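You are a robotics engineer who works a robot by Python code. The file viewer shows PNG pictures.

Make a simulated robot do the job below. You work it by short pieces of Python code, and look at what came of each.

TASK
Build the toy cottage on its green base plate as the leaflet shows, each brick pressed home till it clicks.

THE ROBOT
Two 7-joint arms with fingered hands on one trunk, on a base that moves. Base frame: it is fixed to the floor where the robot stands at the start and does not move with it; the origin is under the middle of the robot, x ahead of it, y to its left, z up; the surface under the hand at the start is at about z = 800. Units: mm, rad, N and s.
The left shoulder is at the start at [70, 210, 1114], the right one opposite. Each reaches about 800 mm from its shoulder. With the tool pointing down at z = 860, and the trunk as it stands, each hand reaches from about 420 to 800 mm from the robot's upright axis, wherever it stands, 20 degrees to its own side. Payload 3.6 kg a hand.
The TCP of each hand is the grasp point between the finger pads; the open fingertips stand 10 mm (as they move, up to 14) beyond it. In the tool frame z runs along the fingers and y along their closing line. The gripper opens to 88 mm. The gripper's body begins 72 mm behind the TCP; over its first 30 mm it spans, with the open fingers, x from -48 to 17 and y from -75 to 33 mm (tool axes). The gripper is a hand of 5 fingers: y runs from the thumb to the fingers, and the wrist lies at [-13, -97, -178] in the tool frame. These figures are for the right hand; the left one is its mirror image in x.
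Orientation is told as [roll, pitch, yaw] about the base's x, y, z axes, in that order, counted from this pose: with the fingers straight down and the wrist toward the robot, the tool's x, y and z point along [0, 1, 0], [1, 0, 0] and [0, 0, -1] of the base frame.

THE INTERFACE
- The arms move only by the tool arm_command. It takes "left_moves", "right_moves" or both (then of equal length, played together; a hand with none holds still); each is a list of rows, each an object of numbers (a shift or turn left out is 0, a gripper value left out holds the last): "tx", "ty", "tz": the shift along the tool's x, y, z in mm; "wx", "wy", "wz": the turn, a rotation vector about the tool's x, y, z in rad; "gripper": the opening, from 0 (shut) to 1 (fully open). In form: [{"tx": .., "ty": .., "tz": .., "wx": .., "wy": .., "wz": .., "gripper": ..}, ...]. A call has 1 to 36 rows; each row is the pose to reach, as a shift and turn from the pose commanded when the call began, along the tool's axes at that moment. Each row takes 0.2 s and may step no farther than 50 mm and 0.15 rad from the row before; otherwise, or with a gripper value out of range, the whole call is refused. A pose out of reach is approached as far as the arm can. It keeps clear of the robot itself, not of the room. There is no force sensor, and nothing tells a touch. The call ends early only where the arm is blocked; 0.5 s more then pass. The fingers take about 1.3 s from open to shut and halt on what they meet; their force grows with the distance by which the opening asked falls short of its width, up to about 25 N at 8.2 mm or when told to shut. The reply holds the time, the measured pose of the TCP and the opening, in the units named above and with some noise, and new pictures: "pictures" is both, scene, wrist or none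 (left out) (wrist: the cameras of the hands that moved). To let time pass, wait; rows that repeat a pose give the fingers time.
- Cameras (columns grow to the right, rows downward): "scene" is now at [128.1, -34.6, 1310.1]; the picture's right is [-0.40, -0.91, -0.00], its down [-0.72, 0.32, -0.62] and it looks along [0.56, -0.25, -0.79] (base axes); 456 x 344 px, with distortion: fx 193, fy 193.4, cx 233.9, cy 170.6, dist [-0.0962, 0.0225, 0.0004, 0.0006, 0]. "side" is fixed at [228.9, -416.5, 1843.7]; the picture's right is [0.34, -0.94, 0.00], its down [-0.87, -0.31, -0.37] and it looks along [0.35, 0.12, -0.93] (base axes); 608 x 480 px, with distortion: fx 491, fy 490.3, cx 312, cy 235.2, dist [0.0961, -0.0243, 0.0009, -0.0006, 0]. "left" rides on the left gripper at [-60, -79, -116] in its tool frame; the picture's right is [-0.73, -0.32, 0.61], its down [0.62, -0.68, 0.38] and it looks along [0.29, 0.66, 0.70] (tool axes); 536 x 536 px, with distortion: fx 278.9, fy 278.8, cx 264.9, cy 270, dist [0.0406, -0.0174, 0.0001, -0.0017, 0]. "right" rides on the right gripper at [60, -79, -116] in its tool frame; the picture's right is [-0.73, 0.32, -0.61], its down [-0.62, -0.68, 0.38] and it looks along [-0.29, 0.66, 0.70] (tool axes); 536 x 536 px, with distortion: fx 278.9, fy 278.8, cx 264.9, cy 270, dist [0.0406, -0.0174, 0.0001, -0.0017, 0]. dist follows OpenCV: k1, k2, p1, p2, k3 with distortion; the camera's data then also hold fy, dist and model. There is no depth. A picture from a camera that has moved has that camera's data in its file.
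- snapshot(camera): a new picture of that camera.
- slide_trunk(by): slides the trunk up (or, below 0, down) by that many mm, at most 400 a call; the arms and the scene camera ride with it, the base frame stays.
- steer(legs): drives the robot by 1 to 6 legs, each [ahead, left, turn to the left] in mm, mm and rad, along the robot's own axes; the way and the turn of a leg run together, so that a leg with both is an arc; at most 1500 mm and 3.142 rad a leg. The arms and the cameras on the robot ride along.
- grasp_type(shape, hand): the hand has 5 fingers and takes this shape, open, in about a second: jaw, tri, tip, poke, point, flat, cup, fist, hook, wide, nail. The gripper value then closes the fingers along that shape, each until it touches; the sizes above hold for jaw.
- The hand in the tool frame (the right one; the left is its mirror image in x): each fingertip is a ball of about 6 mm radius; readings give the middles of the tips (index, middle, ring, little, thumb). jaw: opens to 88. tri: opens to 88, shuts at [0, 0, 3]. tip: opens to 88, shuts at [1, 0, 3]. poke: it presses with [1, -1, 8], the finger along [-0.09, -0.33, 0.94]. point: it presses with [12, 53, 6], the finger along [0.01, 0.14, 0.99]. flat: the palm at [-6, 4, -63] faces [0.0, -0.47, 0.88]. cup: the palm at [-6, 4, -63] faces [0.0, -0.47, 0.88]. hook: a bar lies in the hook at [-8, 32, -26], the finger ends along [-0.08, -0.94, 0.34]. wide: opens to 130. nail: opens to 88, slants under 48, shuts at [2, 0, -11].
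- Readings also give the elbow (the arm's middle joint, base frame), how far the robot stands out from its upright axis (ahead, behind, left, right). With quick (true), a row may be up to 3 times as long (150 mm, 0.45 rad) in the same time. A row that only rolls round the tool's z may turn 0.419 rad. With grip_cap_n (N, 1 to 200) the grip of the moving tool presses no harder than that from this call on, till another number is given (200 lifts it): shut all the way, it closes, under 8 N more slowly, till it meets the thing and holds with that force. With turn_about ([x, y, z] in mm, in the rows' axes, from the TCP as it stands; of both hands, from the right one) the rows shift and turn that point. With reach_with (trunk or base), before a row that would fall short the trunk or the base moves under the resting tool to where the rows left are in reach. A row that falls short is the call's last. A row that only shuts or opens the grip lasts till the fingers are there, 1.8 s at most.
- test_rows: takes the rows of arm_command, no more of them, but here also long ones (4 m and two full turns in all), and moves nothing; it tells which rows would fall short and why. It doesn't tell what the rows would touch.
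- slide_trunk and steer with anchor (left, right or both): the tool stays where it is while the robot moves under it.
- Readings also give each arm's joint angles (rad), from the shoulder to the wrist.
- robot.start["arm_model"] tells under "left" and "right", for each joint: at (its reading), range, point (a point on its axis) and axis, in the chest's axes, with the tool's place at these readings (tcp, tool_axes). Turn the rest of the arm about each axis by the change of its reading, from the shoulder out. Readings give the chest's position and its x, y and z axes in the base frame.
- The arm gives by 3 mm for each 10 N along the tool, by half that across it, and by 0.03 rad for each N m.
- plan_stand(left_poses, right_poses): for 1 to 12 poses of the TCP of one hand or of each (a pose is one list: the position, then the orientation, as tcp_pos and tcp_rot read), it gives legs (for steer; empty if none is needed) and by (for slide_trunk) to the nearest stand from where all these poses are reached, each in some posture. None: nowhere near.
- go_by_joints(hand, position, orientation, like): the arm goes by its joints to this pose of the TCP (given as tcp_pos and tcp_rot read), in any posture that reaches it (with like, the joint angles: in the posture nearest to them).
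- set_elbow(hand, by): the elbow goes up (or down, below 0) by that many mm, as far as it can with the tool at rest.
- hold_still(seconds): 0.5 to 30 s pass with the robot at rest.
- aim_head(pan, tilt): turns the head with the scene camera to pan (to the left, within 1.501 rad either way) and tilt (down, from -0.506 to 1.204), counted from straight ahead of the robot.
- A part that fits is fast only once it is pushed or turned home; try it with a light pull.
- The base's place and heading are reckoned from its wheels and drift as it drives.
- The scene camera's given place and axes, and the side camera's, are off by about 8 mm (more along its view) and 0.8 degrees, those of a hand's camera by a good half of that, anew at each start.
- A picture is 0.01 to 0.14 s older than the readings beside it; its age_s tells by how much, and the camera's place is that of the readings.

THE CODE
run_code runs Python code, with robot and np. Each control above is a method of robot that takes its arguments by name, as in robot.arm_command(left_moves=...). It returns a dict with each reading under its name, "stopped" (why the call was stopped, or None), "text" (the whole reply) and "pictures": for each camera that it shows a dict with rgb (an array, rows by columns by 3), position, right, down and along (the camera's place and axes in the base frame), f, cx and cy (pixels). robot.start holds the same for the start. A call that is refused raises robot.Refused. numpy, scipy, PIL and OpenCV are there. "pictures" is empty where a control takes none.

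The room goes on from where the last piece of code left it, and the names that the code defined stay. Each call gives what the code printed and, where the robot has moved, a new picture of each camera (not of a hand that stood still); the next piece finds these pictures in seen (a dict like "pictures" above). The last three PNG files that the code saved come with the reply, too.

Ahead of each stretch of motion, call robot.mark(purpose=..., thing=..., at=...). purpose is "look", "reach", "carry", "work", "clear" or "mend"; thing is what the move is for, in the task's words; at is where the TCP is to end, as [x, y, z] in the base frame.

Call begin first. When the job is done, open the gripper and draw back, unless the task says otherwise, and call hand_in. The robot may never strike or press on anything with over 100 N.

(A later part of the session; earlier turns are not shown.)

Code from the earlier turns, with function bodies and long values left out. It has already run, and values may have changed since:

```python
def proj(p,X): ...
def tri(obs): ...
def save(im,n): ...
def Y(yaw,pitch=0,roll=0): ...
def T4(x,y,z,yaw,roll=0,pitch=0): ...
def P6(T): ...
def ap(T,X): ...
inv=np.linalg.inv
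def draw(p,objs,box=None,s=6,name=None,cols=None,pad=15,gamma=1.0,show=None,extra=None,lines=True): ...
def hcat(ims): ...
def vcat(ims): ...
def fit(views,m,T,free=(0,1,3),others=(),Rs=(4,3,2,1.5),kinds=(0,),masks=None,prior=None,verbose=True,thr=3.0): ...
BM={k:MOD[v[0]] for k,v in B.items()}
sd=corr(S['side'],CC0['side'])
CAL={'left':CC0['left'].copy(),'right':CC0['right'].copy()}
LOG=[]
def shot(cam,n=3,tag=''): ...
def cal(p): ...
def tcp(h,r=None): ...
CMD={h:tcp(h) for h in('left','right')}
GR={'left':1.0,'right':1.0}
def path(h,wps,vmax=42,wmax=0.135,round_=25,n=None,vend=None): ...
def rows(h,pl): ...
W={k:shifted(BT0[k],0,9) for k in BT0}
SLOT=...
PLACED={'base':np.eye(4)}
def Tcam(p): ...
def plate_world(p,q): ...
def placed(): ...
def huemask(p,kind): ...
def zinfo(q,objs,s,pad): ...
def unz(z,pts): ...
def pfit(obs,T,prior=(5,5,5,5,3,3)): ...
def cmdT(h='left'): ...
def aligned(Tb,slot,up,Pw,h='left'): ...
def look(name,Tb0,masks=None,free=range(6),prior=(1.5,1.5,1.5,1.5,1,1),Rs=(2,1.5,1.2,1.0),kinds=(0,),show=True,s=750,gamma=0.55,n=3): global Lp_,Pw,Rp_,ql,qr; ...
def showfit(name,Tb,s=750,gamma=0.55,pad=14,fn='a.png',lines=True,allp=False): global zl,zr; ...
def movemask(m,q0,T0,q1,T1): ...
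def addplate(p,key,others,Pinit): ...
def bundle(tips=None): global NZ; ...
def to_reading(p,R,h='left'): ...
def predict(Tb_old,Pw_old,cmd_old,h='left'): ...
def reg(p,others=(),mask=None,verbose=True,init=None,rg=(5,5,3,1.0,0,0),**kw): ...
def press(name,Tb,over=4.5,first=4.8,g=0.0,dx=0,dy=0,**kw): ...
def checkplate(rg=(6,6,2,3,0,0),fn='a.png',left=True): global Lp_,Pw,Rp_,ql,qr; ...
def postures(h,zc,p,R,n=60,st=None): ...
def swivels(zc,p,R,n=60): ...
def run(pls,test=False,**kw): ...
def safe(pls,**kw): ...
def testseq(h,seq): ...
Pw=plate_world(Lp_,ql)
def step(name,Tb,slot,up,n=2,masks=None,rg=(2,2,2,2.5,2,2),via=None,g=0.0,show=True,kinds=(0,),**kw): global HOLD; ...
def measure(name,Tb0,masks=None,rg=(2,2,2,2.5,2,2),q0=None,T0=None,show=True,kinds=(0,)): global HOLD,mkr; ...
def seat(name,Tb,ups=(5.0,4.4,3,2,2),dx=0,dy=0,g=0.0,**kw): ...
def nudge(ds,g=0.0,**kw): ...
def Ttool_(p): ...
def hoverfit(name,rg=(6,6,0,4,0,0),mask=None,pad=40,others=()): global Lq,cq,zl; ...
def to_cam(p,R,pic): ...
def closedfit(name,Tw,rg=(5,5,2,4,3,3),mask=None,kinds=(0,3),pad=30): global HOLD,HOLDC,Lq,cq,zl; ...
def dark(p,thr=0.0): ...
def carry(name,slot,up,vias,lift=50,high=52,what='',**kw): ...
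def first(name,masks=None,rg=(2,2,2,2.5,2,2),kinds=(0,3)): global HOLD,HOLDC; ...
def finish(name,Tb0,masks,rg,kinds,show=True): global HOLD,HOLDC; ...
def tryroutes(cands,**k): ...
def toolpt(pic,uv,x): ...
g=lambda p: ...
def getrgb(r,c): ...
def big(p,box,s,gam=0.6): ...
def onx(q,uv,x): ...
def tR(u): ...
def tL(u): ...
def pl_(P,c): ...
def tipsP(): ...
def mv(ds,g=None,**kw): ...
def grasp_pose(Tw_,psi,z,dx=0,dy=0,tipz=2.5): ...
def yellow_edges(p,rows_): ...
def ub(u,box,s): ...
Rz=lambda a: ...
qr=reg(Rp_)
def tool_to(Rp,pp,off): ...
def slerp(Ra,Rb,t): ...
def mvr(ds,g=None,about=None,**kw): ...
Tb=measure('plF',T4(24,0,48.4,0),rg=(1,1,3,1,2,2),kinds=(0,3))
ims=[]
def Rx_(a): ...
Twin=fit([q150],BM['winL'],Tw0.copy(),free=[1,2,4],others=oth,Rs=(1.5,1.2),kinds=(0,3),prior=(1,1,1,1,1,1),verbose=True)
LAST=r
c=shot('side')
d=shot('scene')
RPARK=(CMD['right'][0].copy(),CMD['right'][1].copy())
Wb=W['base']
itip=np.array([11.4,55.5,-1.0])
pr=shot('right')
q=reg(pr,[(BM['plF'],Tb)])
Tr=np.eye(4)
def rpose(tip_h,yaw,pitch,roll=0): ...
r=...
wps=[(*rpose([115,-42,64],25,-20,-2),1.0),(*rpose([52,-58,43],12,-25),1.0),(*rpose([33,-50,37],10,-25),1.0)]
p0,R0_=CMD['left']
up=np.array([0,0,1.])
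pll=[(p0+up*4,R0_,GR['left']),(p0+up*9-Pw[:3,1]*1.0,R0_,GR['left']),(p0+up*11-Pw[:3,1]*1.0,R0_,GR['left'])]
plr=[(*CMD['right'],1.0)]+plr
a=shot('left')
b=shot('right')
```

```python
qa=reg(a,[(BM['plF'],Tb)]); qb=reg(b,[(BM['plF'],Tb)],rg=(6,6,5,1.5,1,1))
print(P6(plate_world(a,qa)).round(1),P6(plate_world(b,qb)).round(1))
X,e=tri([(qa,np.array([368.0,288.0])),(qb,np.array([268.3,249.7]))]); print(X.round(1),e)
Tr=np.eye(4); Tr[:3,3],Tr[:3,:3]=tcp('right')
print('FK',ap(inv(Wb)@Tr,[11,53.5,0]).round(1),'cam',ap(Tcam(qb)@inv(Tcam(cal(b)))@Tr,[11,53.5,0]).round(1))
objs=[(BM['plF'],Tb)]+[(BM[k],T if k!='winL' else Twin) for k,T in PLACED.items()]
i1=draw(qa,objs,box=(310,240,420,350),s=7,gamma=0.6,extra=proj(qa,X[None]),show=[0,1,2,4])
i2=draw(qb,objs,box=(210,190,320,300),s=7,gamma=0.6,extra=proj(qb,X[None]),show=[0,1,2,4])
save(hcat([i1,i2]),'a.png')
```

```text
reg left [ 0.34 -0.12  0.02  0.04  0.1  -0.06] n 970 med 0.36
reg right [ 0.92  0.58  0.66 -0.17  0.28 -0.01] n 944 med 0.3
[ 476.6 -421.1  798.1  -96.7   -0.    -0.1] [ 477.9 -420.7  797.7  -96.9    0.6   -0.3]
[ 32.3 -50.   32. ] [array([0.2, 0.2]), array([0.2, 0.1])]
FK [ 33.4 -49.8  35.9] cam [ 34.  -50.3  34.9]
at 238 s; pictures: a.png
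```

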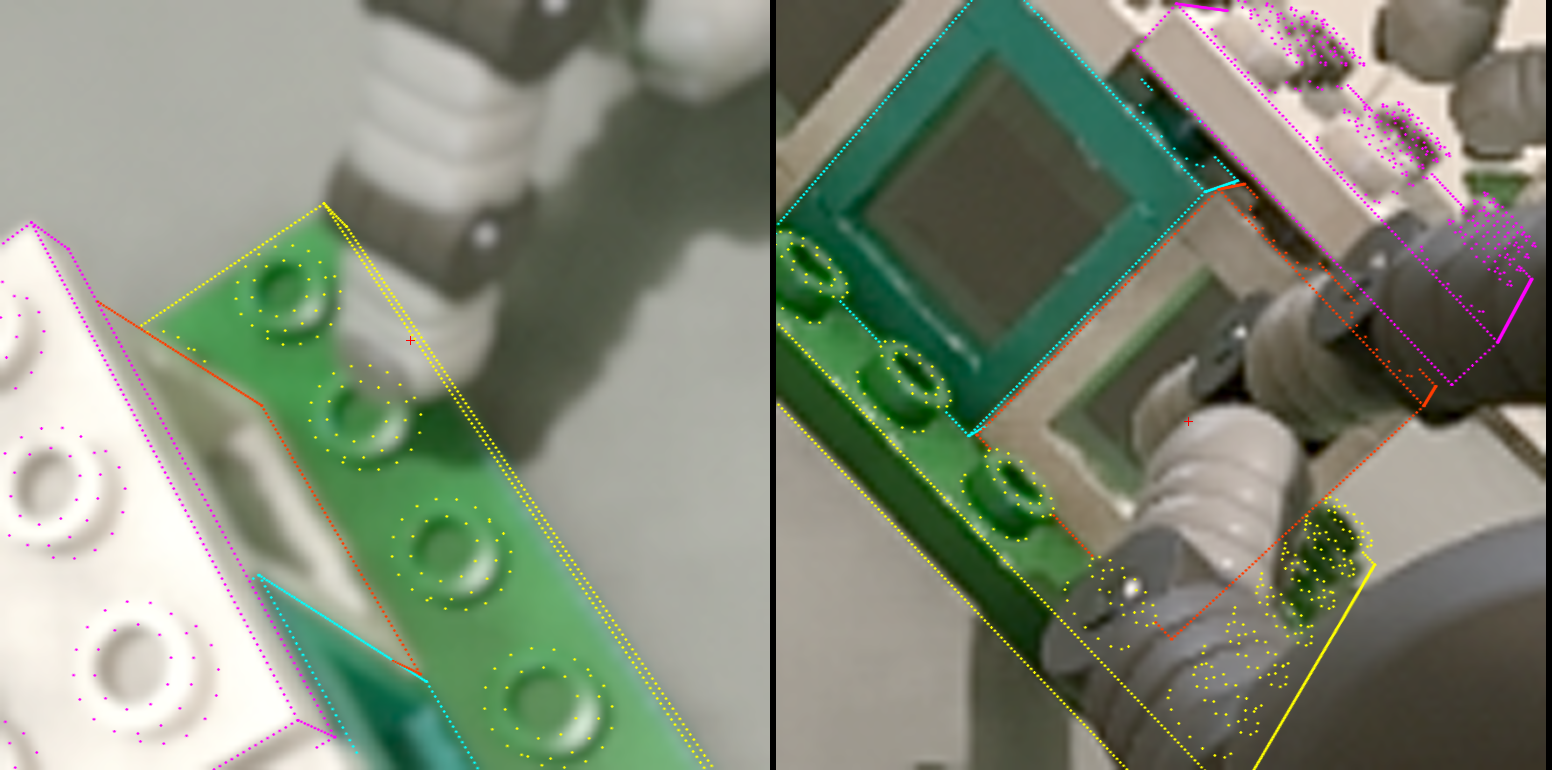

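```python
D_,e=tri([(qa,np.array([378.8,273.1])),(qb,np.array([275.8,236.9]))]); print(D_.round(1),e)
P_,e=tri([(qa,np.array([388.5,240.2])),(qb,np.array([295.8,226.9]))]); print(P_.round(1),e)
d=P_-D_; print(np.degrees(np.arctan2(-d[1],d[2])),np.linalg.norm(d), (D_-X).round(1))
```

```text
[ 30.  -60.3  44.8] [array([-0., -0.]), array([-0., -0.])]
[ 34.3 -73.8  60.7] [array([-0.5, -0.5]), array([-0.6, -0.1])]
40.23367307859011 21.275925459187185 [ -2.3 -10.4  12.7]
at 238 s; pictures: none, as the robot has not moved
```

```python
def mvR(ds,**kw):
    p0_,R0_=CMD['right']
    return safe({'right':[(p0_+W['base'][:3,:3]@np.array(d,float),R0_,GR['right']) for d in ds]},**kw)
robot.mark(purpose='mend',thing='right-hand window (leans back)',at=(CMD['right'][0]+Wb[:3,:3]@np.array([0,21,-19])).round(0).tolist())
ok=mvR([(0,8,-4),(0,17,-8),(0,21,-10),(0,21,-13),(0,20.5,-16.5),(0,20,-19.5),(0,20,-19.5)])
a=shot('left'); b=shot('right')
qa=reg(a,[(BM['plF'],Tb)]); qb=reg(b,[(BM['plF'],Tb)],rg=(6,6,5,1.5,1,1))
print(P6(plate_world(a,qa)).round(1),P6(plate_world(b,qb)).round(1)); print(LAST['right_fingertips'])
objs=[(BM['plF'],Tb)]+placed()
i1=draw(qa,objs,box=(300,240,420,360),s=6.5,gamma=0.6,show=[4])
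i2=draw(qb,objs,box=(210,170,330,290),s=6.5,gamma=0.6,show=[4])
save(hcat([i1,i2]),'a.png')
```

```text
7 rows: every row is in reach
right fingertips at the last pose, as now bent (base frame): [[442.0, -450.0, 811.0], [372.0, -481.0, 830.0], [371.0, -494.0, 833.0], [371.0, -504.0, 836.0], [407.0, -451.0, 821.0]]
right at [ 396.4 -469.5  791.9] rpy [  0.23 -25.78  10.03] err [0.4 0.5 2.5] [ 0.34 -0.74  0.13] open 0.0 q [ 0.25  0.35 -0.91  1.48  0.89 -0.32 -0.52] chest z 1276.9 t 240.5
reg left [-0.01 -0.01  0.01  0.01 -0.    0.  ] n 935 med 0.32
reg right [-3.73 -2.97 -0.42  0.65 -0.87 -0.02] n 963 med 0.34
[ 477.4 -421.8  797.9  -96.3   -0.1   -0.3] [ 480.6 -422.   796.5  -96.9    0.7   -0.4]
[[11.9, 55.1, -0.9], [-7.9, -6.1, -48.1], [-21.2, -8.1, -51.4], [-31.2, -7.9, -56.4], [14.9, 26.5, -23.4]]
at 241 s; pictures: scene, right, side, a.png
```

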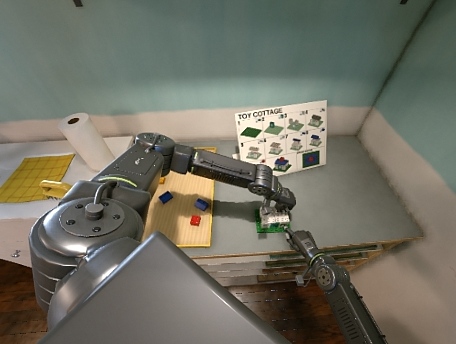

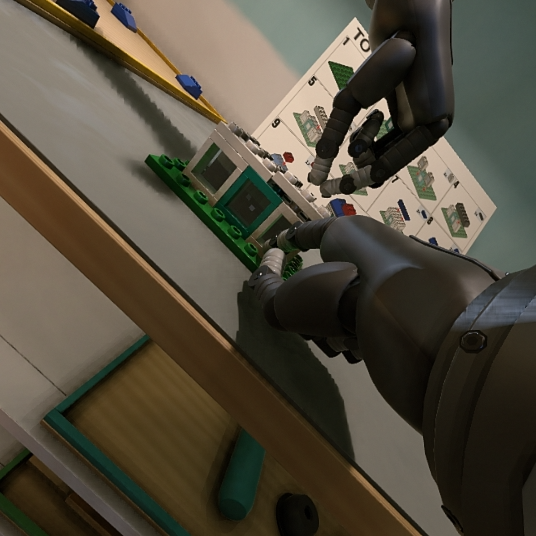

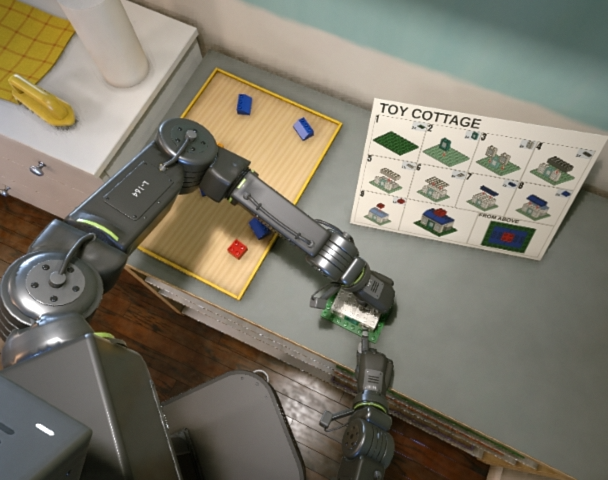

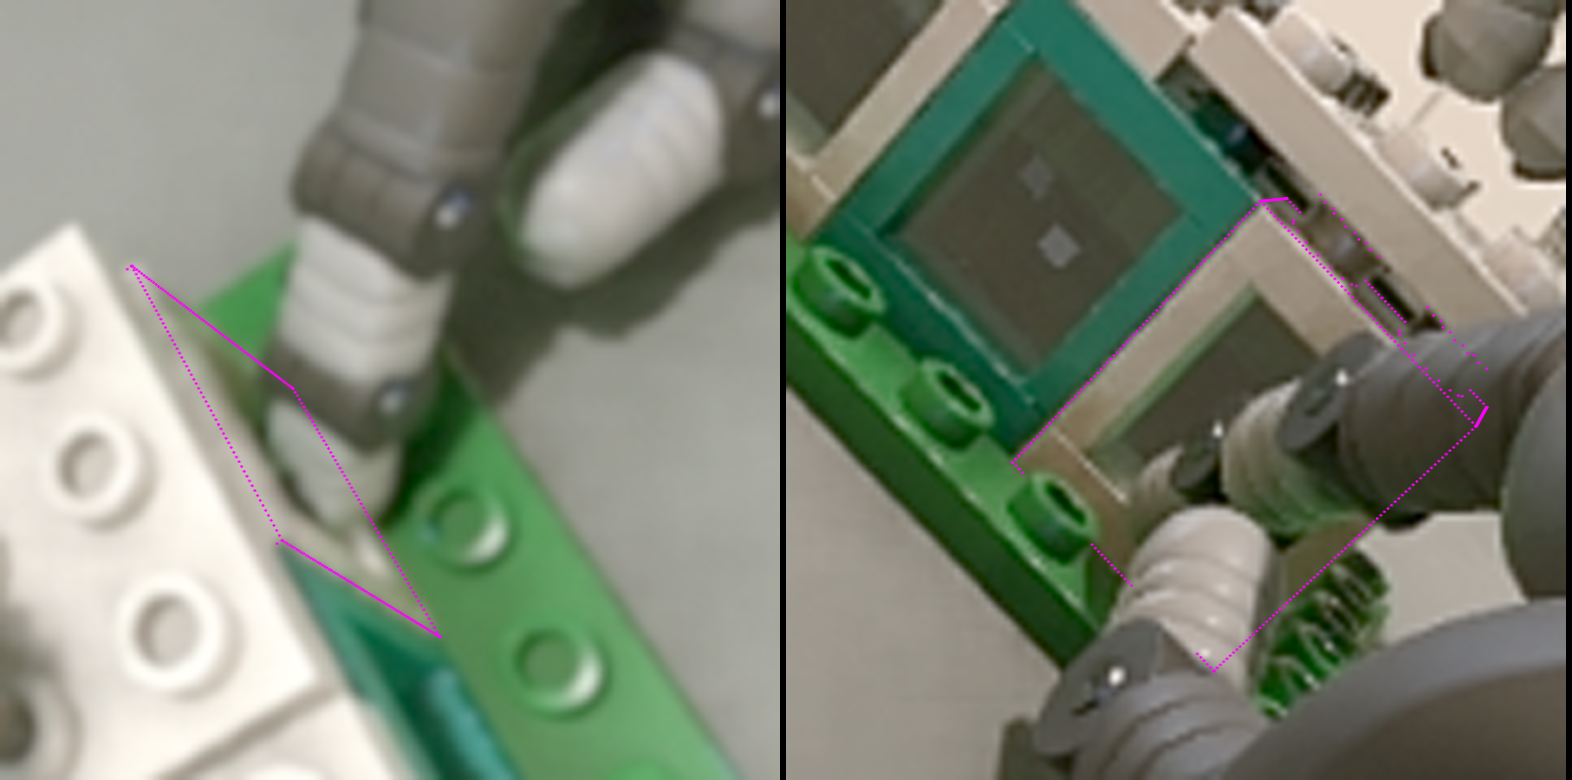

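```python
a0,b0=LOG[-4],LOG[-3]; print(a0['cam'],b0['cam'])
qa0=reg(a0,[(BM['plF'],Tb)],verbose=False)
save(vcat([hcat([big(a0,(305,260,385,350),8,0.9),big(a,(305,260,385,350),8,0.9)])]),'a.png')
save(hcat([big(b0,(240,180,310,250),11,0.6),big(b,(245,170,315,240),11,0.6)]),'b.png')
```

```text
left right
at 241 s; pictures: a.png, b.png
```

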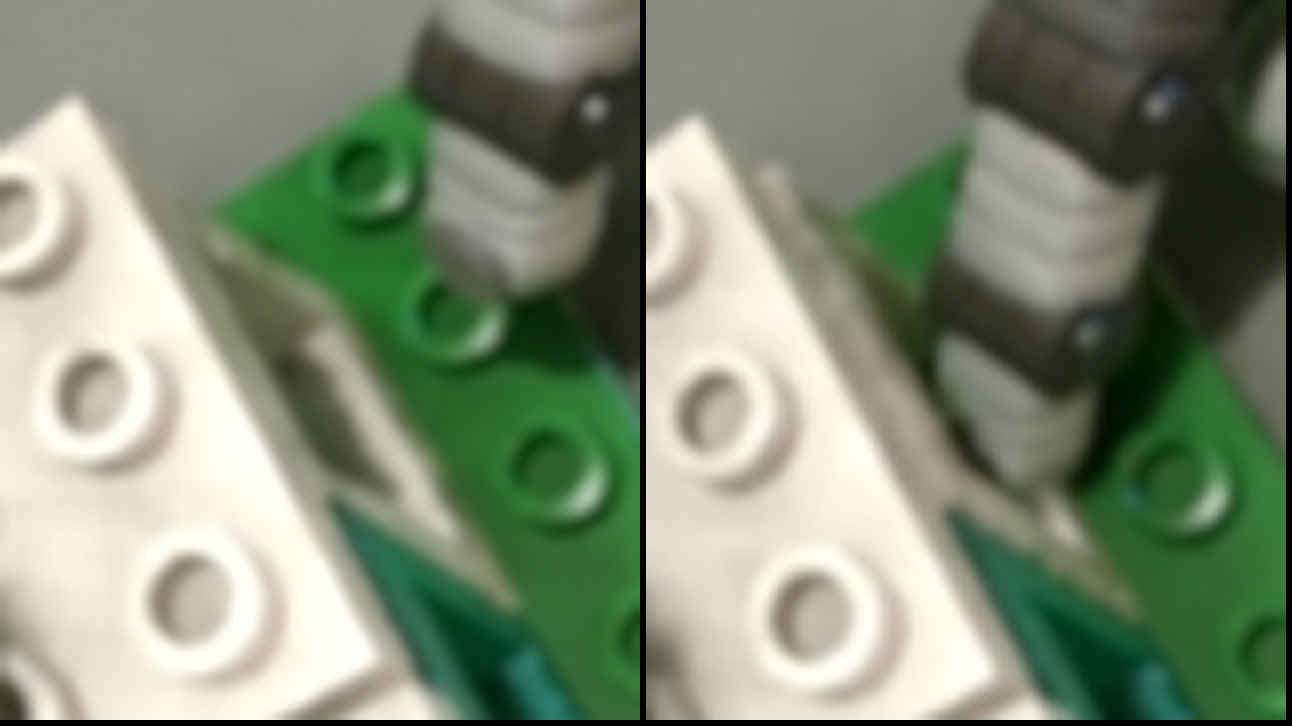

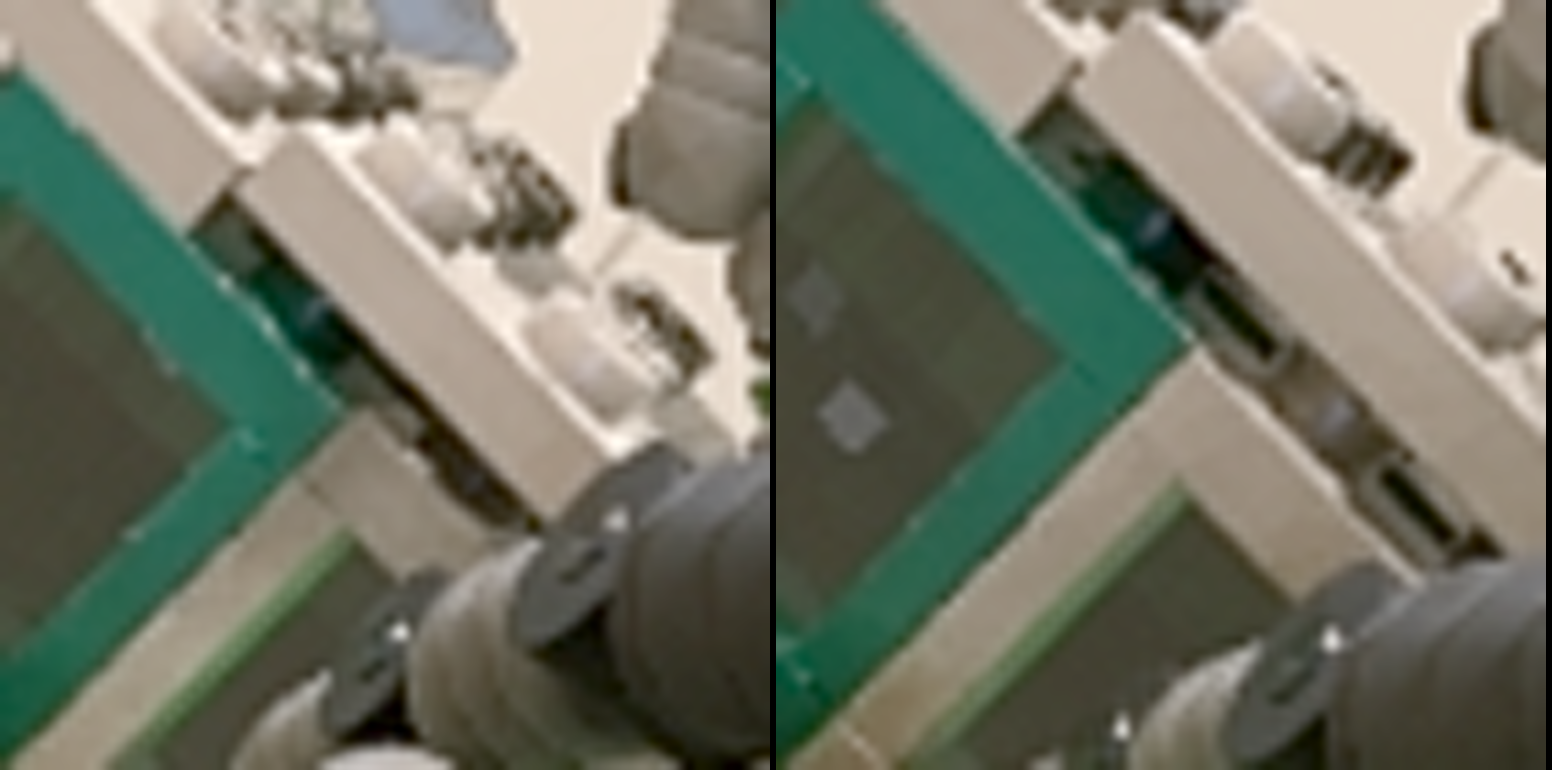

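```python
robot.mark(purpose='clear',thing='right-hand window',at=RPARK[0].round(0).tolist())
p0,R0_=CMD['right']; B=W['base'][:3,:3]
pl=[(p0+B@np.array([0,0,6.]),R0_,1.0),(p0+B@np.array([0,-3,10.]),R0_,1.0),(p0+B@np.array([0,-12,14.]),R0_,1.0),(p0+B@np.array([0,-21,19.]),R0_,1.0)]
save_cmd=CMD['right']; CMD['right']=(pl[-1][0],pl[-1][1])
pl2=path('right',[(*rpose([52,-60,44],12,-25),1.0),(*rpose([115,-42,64],25,-20,-2),1.0),(RPARK[0],RPARK[1],1.0)],vmax=38)
CMD['right']=save_cmd
ok=safe({'right':pl+pl2})
Tb=measure('plF',T4(24,0,48.6,0),rg=(2,2,2,2,2,2),kinds=(0,3))
oth=[(BM[k],T) for k,T in PLACED.items() if k!='winL']+[(BM['plF'],Tb)]
Tw1=fit([qr],BM['winL'],PLACED['winL'].copy(),free=[1,2,4],others=oth,Rs=(1.5,1.2),kinds=(0,3),prior=(1,1,1,1,1,1),verbose=True)
save(draw(qr,[(BM['winL'],PLACED['winL'])]+oth,s=900,pad=25,gamma=0.6,show=[0]),'b.png')
print(tipsP()[[0,4]].round(1), ap(inv(Tb),tipsP()[[0,4]]).round(1))
```

```text
11 rows: every row is in reach
right fingertips at the last pose, as now bent (base frame): [[506.0, -572.0, 884.0], [461.0, -630.0, 914.0], [467.0, -642.0, 919.0], [472.0, -650.0, 923.0], [477.0, -590.0, 897.0]]
right at [ 471.3 -614.5  868. ] rpy [ -4.18 -14.95  38.9 ] err [-1.   2.1 -1.1] [-0.28 -0.01 -0.17] open 0.0 q [ 0.91  0.16 -0.94  0.69  1.72 -0.98 -1.48] chest z 1277.3 t 244.1
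reg left [-0.02 -0.04  0.02  0.01 -0.01  0.  ] n 993 med 0.37
reg right [ 0.03 -0.02 -0.    0.01  0.01 -0.  ] n 1292 med 0.19
plate [ 479.09 -421.12  796.35  -96.26   -0.01   -0.18] [ 478.76 -420.49  796.08  -96.15    0.31    0.07]
fit [24.11 -0.17 48.73  0.23 -1.91 -0.01] n [261, 307] med 0.27
by rigid hold [26.8 -2.7 59.5 -0.6 -1.8  0. ] tips [[-0.7, 5.1, 1.8], [7.4, -2.6, -44.2], [0.1, -5.7, 1.1]]
split 706
fit [ 32.   -23.97   6.67 180.    -0.46   0.  ] n [134] med 0.15
[[30.5  0.7 68.2]
 [19.7  0.8 69. ]] [[ 6.4  0.2 19.5]
 [-4.4  0.4 20.3]]
at 244 s; pictures: scene, right, side, a.png, b.png
```

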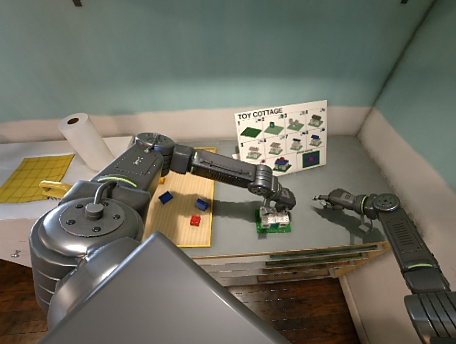

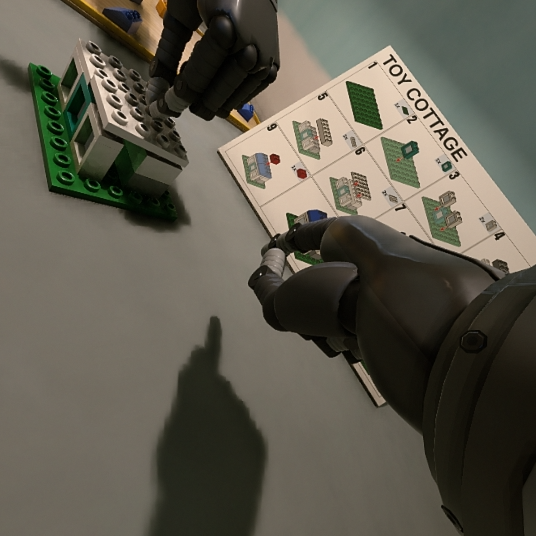

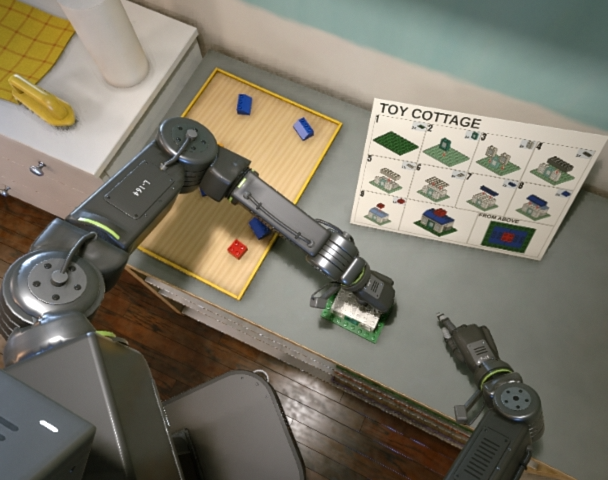

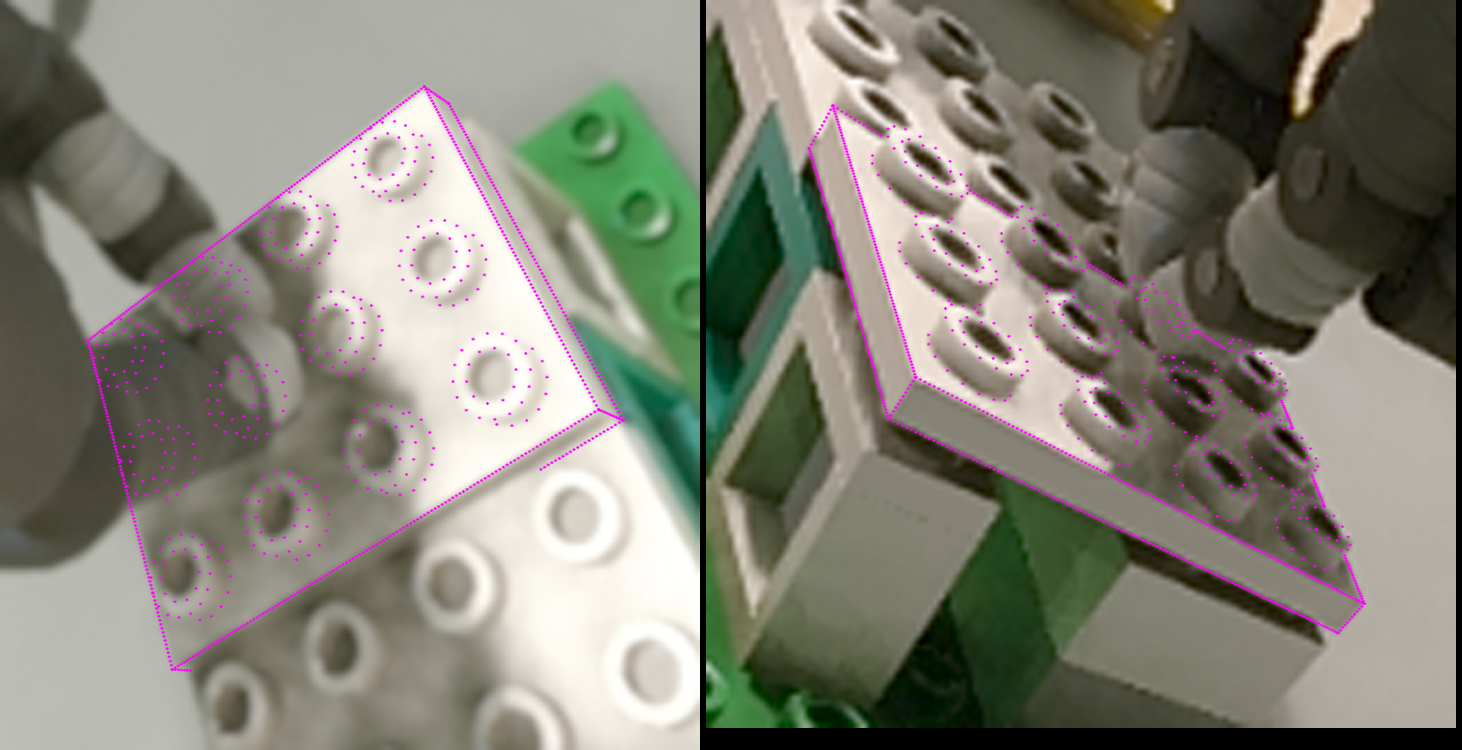

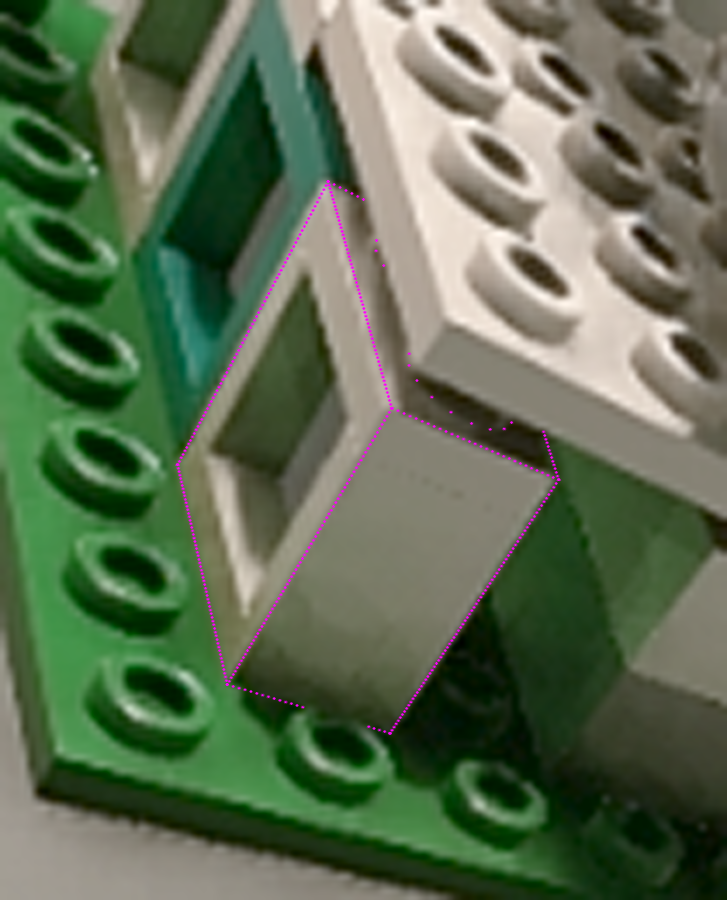

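```python
robot.mark(purpose='work',thing='second white roof plate',at=(CMD['left'][0]+[0,0,-14]).round(0).tolist())
ok=mv([(-0.8,-0.3,-4),(-0.8,-0.5,-8),(-0.8,-0.7,-11),(-0.8,-0.7,-13.5)])
Tb=measure('plF',T4(24,0,48.4,0),rg=(1,1,3,1,2,2),kinds=(0,3))
print(P6(Tb).round(2)); print(tipsP()[[0,4]].round(1), ap(inv(Tb),tipsP()[[0,4]]).round(1))
```

```text
4 rows: every row is in reach
left fingertips at the last pose, as now bent (base frame): [[473.0, -449.0, 856.0], [482.0, -441.0, 902.0], [496.0, -440.0, 909.0], [506.0, -440.0, 914.0], [475.0, -438.0, 857.0]]
left at [ 474.4 -444.4  862.5] rpy [  0.29   0.11 -92.93] err [ 1.8 -0.9  1.2] [-0.06 -0.15  0.29] open 6.4 q [ 0.97  0.81 -1.54  1.75  0.88 -0.63  0.3 ] chest z 1276.3 t 245.2
reg left [ 0.06  0.06 -0.05 -0.02  0.02 -0.01] n 992 med 0.29
reg right [ 0.02 -0.01  0.    0.    0.01 -0.  ] n 1295 med 0.18
plate [ 478.05 -420.48  797.07  -96.07   -0.09    0.25] [ 478.86 -420.15  797.21  -96.22    0.19    0.09]
fit [24.09 -0.18 48.05 -0.03 -0.04 -0.09] n [240, 299] med 0.22
by rigid hold [23.2  0.1 37.3  0.  -1.7 -0.5] tips [[-1.0, 3.3, 1.7], [7.4, -2.6, -44.2], [0.1, -5.7, 1.1]]
split 702
[24.09 -0.18 48.05 -0.03 -0.04 -0.09]
[[28.2 -1.  60. ]
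 [19.2 -0.4 60.6]] [[ 4.2 -0.8 11.9]
 [-4.9 -0.2 12.6]]
at 245 s; pictures: scene, left, side, a.png
```

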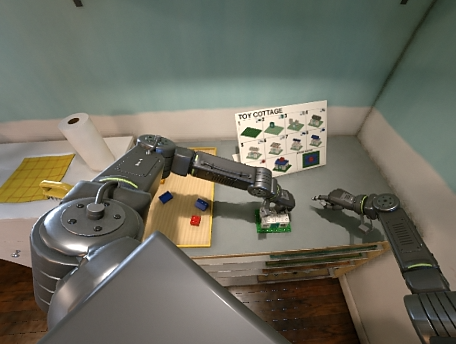

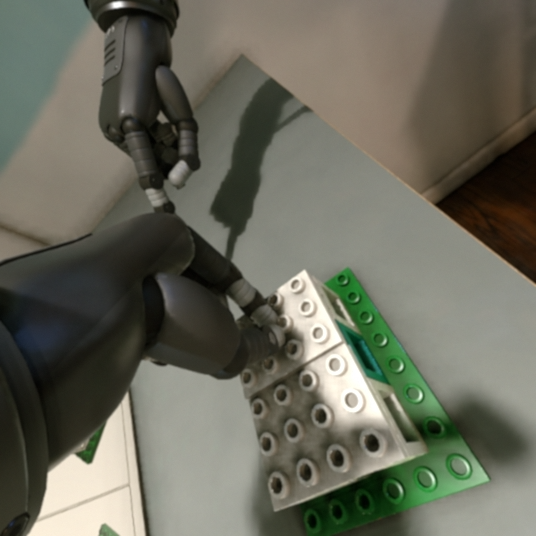

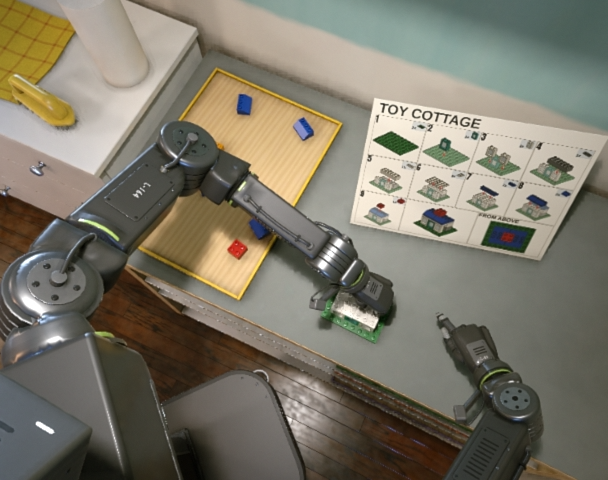

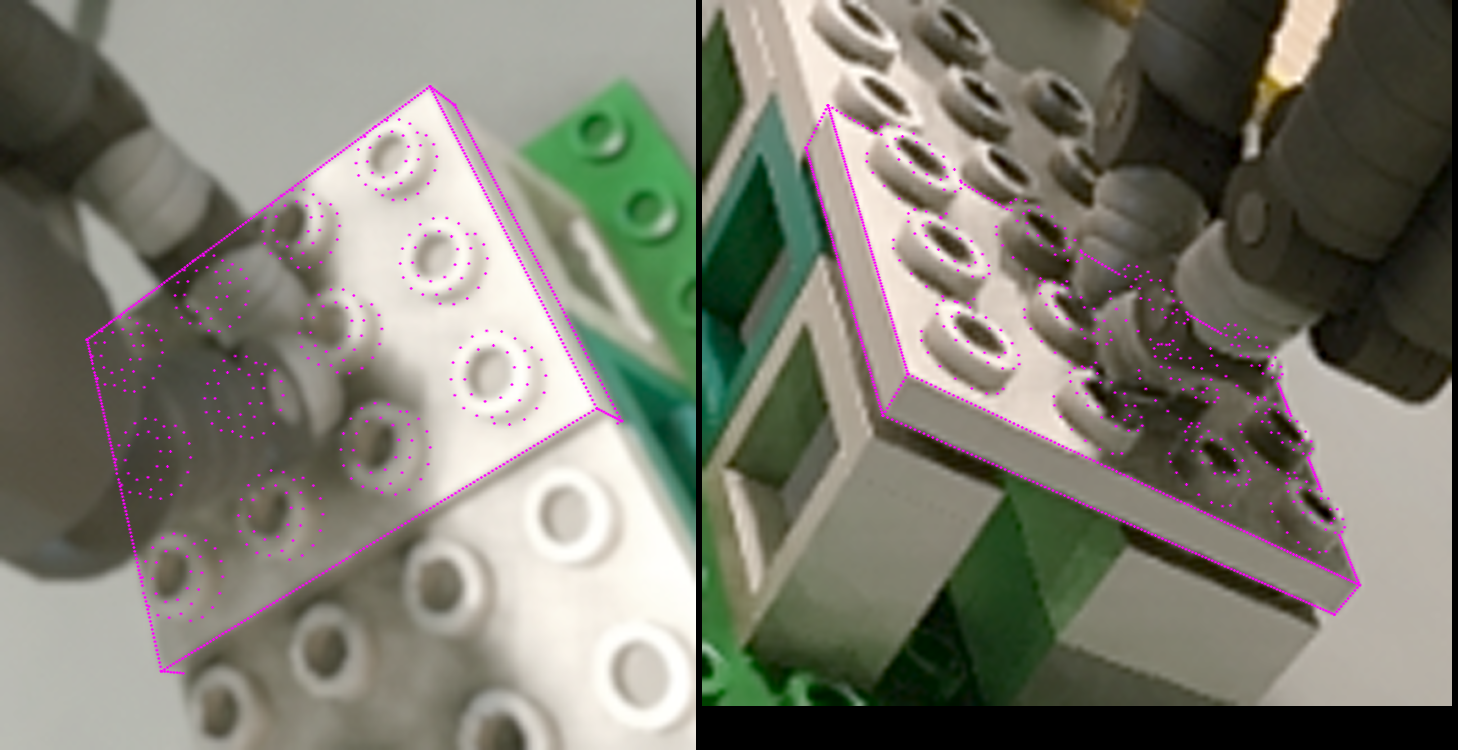

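```python
ok=mv([(0,0.6,-4),(0,1.2,-8),(0,1.8,-12),(0,2,-15),(0,2,-15)],g=0.0,grip_cap_n=10)
Tb=measure('plF',T4(24,0,45.5,0),rg=(1,1,3,1,2,2),kinds=(0,3))
print(P6(Tb).round(2)); print(tipsP()[[0,4]].round(1), ap(inv(Tb),tipsP()[[0,4]]).round(1))
```

```text
5 rows: every row is in reach
left fingertips at the last pose, as now bent (base frame): [[475.0, -448.0, 841.0], [484.0, -442.0, 887.0], [498.0, -440.0, 894.0], [508.0, -440.0, 899.0], [477.0, -438.0, 842.0]]
left at [ 475.6 -445.1  860.4] rpy [  0.23  -0.17 -92.93] err [ 1.1 -1.5 14.1] [-0.35 -0.08  0.29] open 4.9 q [ 0.97  0.8  -1.55  1.72  0.9  -0.61  0.27] chest z 1277.6 t 246.5
reg left [ 0.01  0.02 -0.01 -0.01  0.    0.  ] n 970 med 0.3
reg right [ 0.01 -0.01 -0.    0.    0.    0.  ] n 1283 med 0.2
plate [ 478.63 -421.59  796.68  -96.05   -0.07    0.23] [ 479.56 -419.54  795.11  -96.2     0.13    0.02]
fit [24.4  -0.23 44.97 -0.11 -0.2   0.36] n [215, 302] med 0.28
by rigid hold [23.7  0.4 46.3 -0.  -0.1 -0.3] tips [[-1.8, 3.4, 1.2], [6.8, -2.4, -48.7], [-1.0, -5.1, 1.1]]
split 706
[24.4  -0.23 44.97 -0.11 -0.2   0.36]
[[28.2 -1.  57.1]
 [19.7 -0.7 57.2]] [[ 3.7 -0.8 12.2]
 [-4.8 -0.5 12.2]]
at 246 s; pictures: scene, left, side, a.png
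```

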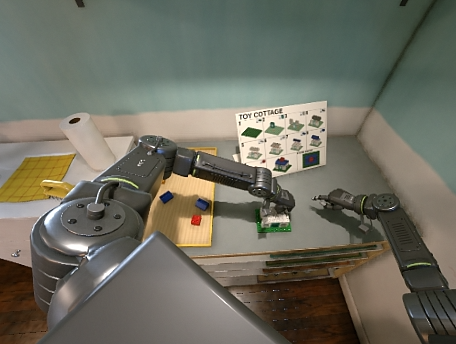

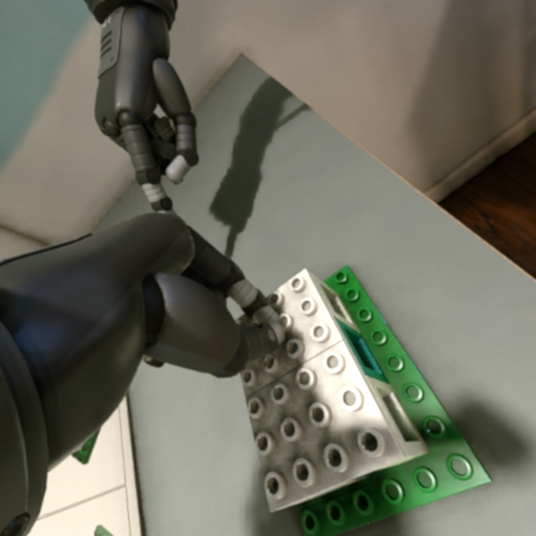

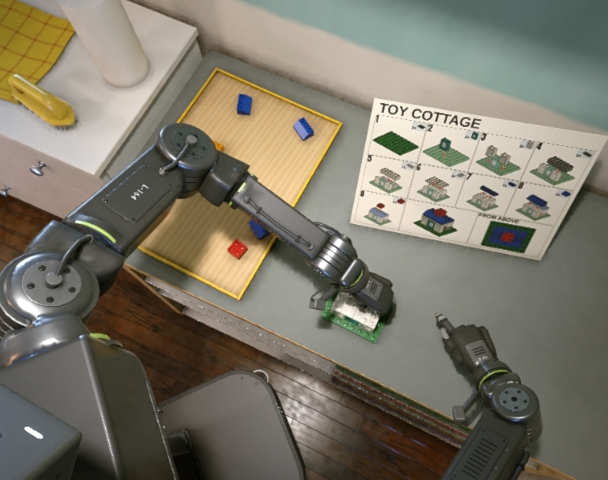

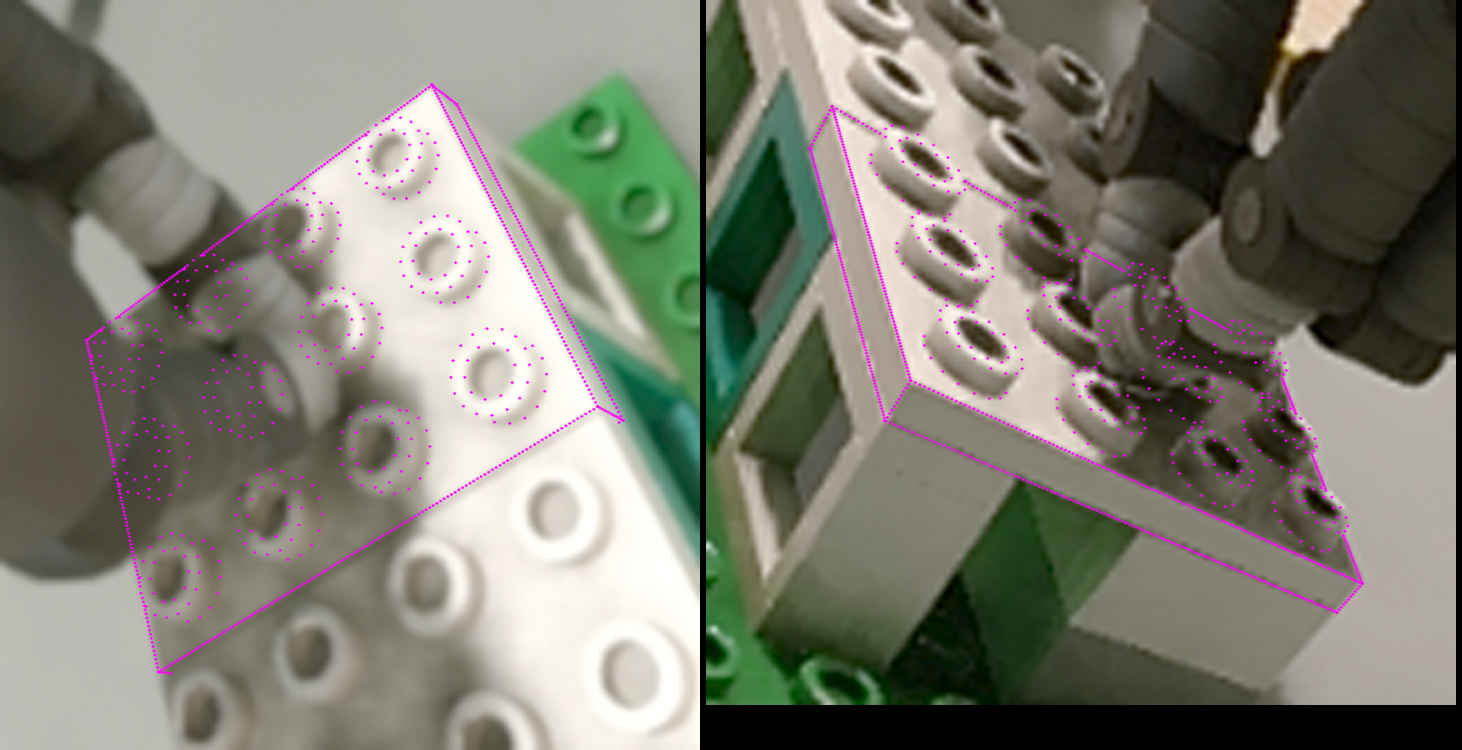

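```python
PLACED['plF']=SLOT['plF'].copy()
SLOT['s4']=T4(-24,16,51.2,180); SLOT['s2']=T4(24,16,51.2,180)
SLOT['s3']=T4(-24,-16,51.2,0); SLOT['s1']=T4(24,-16,51.2,0); SLOT['red']=T4(0,0,70.4,0)
for k in ['s1','s2','s3','s4','red']: W[k][2,3]=802.6
sd=cal(shot('side'))
ims=[draw(sd,[(BM[k],W[k])],s=380,pad=22,gamma=0.7) for k in ['s1','s2','s3','s4','red']]
save(hcat(ims),'a.png')
p0,R0_=CMD['left']
def torow(name,psi,up=35,via=[]):
    p,R=grasp_pose(W[name],psi,15,0,2.5)
    return [(p0+[0,0,34],R0_,0.0)]+via+[(p+[0,0,up+15],R,0.7),(p,R,0.7)]
tryroutes([torow('s4',51.7,via=[([520,-370,905],Y(-60),0.3),([570,-250,900],Y(5),0.7)]),
           torow('s2',51.6,via=[([540,-370,905],Y(-60),0.3),([700,-250,900],Y(5),0.7)]),
           torow('s3',-53.5,via=[([520,-370,905],Y(-80),0.3),([570,-200,900],Y(-60),0.7)]),
           torow('s1',15.8,via=[([540,-370,905],Y(-60),0.3),([700,-200,900],Y(-10),0.7)]),
           torow('s4',-128.3,via=[([520,-370,905],Y(-100),0.3),([570,-250,900],Y(-115),0.7)]),
           torow('s2',-128.4,via=[([540,-370,905],Y(-100),0.3),([700,-250,900],Y(-115),0.7)]),
           ])
```

```text
Traceback (most recent call last):
  File "code197", line 5, in <module>
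    sd=cal(shot('side'))
  File "code18", line 11, in cal
    def cal(p): return corr(p,CAL[p['cam']])
                              ~~~^^^^^^^^^^
KeyError: 'side'
at 246 s; pictures: none, as the robot has not moved
```

```python
sd=LOG[-1]
ims=[draw(sd,[(BM[k],W[k])],s=330,pad=22,gamma=0.7) for k in ['s1','s2','s3','s4','red']]
save(hcat(ims),'a.png')
p0,R0_=CMD['left']
def torow(name,psi,up=35,via=[]):
    p,R=grasp_pose(W[name],psi,15,0,2.5)
    return [(p0+[0,0,34],R0_,0.0)]+via+[(p+[0,0,up+15],R,0.7),(p,R,0.7)]
tryroutes([torow('s4',51.7,via=[([520,-370,905],Y(-60),0.3),([570,-250,900],Y(5),0.7)]),
           torow('s2',51.6,via=[([540,-370,905],Y(-60),0.3),([700,-250,900],Y(5),0.7)]),
           torow('s3',-53.5,via=[([520,-370,905],Y(-80),0.3),([570,-200,900],Y(-60),0.7)]),
           torow('s1',15.8,via=[([540,-370,905],Y(-60),0.3),([700,-200,900],Y(-10),0.7)]),
           torow('s4',-128.3,via=[([520,-370,905],Y(-100),0.3),([570,-250,900],Y(-115),0.7)]),
           torow('s2',-128.4,via=[([540,-370,905],Y(-100),0.3),([700,-250,900],Y(-115),0.7)]),
           ])
```

```text
0 22 every row is in reach
1 22 left hand would fall short: row 21, 22 (row 21: the arm is stretched; short by 31.0 mm and 0.017 rad; the last pose is in reach with the trunk moved by -50.0 mm; with reach_with the robot looks for a place from which the rows are 
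2 15 every row is in reach
3 21 every row is in reach
4 11 every row is in reach
5 15 left hand would fall short: row 11, 12, 13, 14, 15 (row 11: joint 6 at its end (1 is at the shoulder); short by 41.0 mm and 0.052 rad; no clear posture reaches the last pose from here; it does with the base 141.0 mm ahead and 141.
at 246 s; pictures: scene, side, a.png
```

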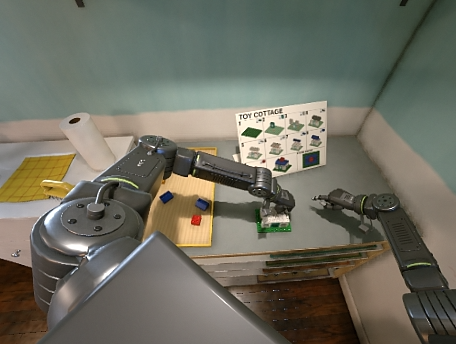

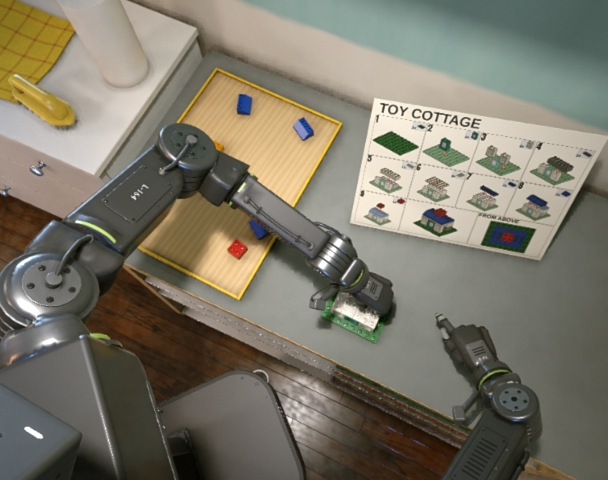

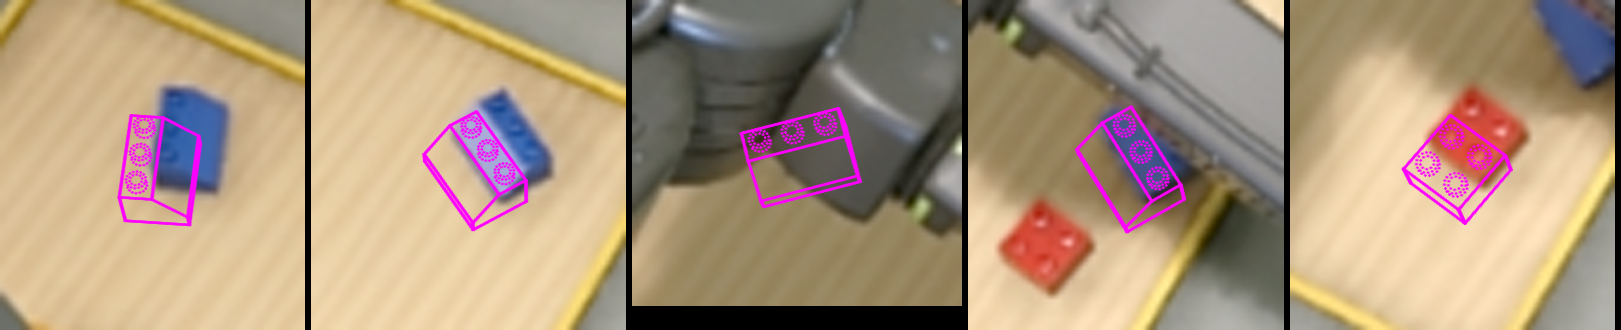

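```python
p,R=grasp_pose(W['s4'],51.7,15,0,2.5)
robot.mark(purpose='reach',thing='blue slope (rear, left)',at=p.round(0).tolist())
p0,R0_=CMD['left']
pl0=[(p0+[0,0,8],R0_,0.0),(p0+[0,0,20],R0_,4/88)]
sv=CMD['left'];gv=GR['left']; CMD['left']=pl0[-1][:2]; GR['left']=4/88
pl=path('left',[(p0+[0,0,42],R0_,0.1),([520,-370,905],Y(-60),0.35),([570,-250,895],Y(5),62/88),(p+[0,0,32],R,62/88)],wmax=0.14)
CMD['left']=sv;GR['left']=gv
ok=safe({'left':pl0+pl},grip_cap_n=12)
T=hoverfit('s4',rg=(7,7,0,5,0,0),pad=60)
```

```text
22 rows: every row is in reach
left fingertips at the last pose, as now bent (base frame): [[585.0, -156.0, 853.0], [575.0, -155.0, 904.0], [563.0, -147.0, 910.0], [554.0, -143.0, 914.0], [579.0, -162.0, 854.0]]
left at [ 580.3 -157.4  853.3] rpy [ 0.11 -0.11 51.57] err [ 0.4  0.1 -3.3] [ 0.16  0.02 -0.13] open 62.6 q [ 1.5   1.03 -2.39  1.95  0.92 -1.42  2.91] chest z 1279.0 t 251.3
fit [ 574.05 -152.61  802.6  -128.51    0.      0.  ] n [210] med 0.21
expected [ 577.2 -153.9  802.6 -128.3    0.     0. ]
at 251 s; pictures: scene, left, side, a.png
```

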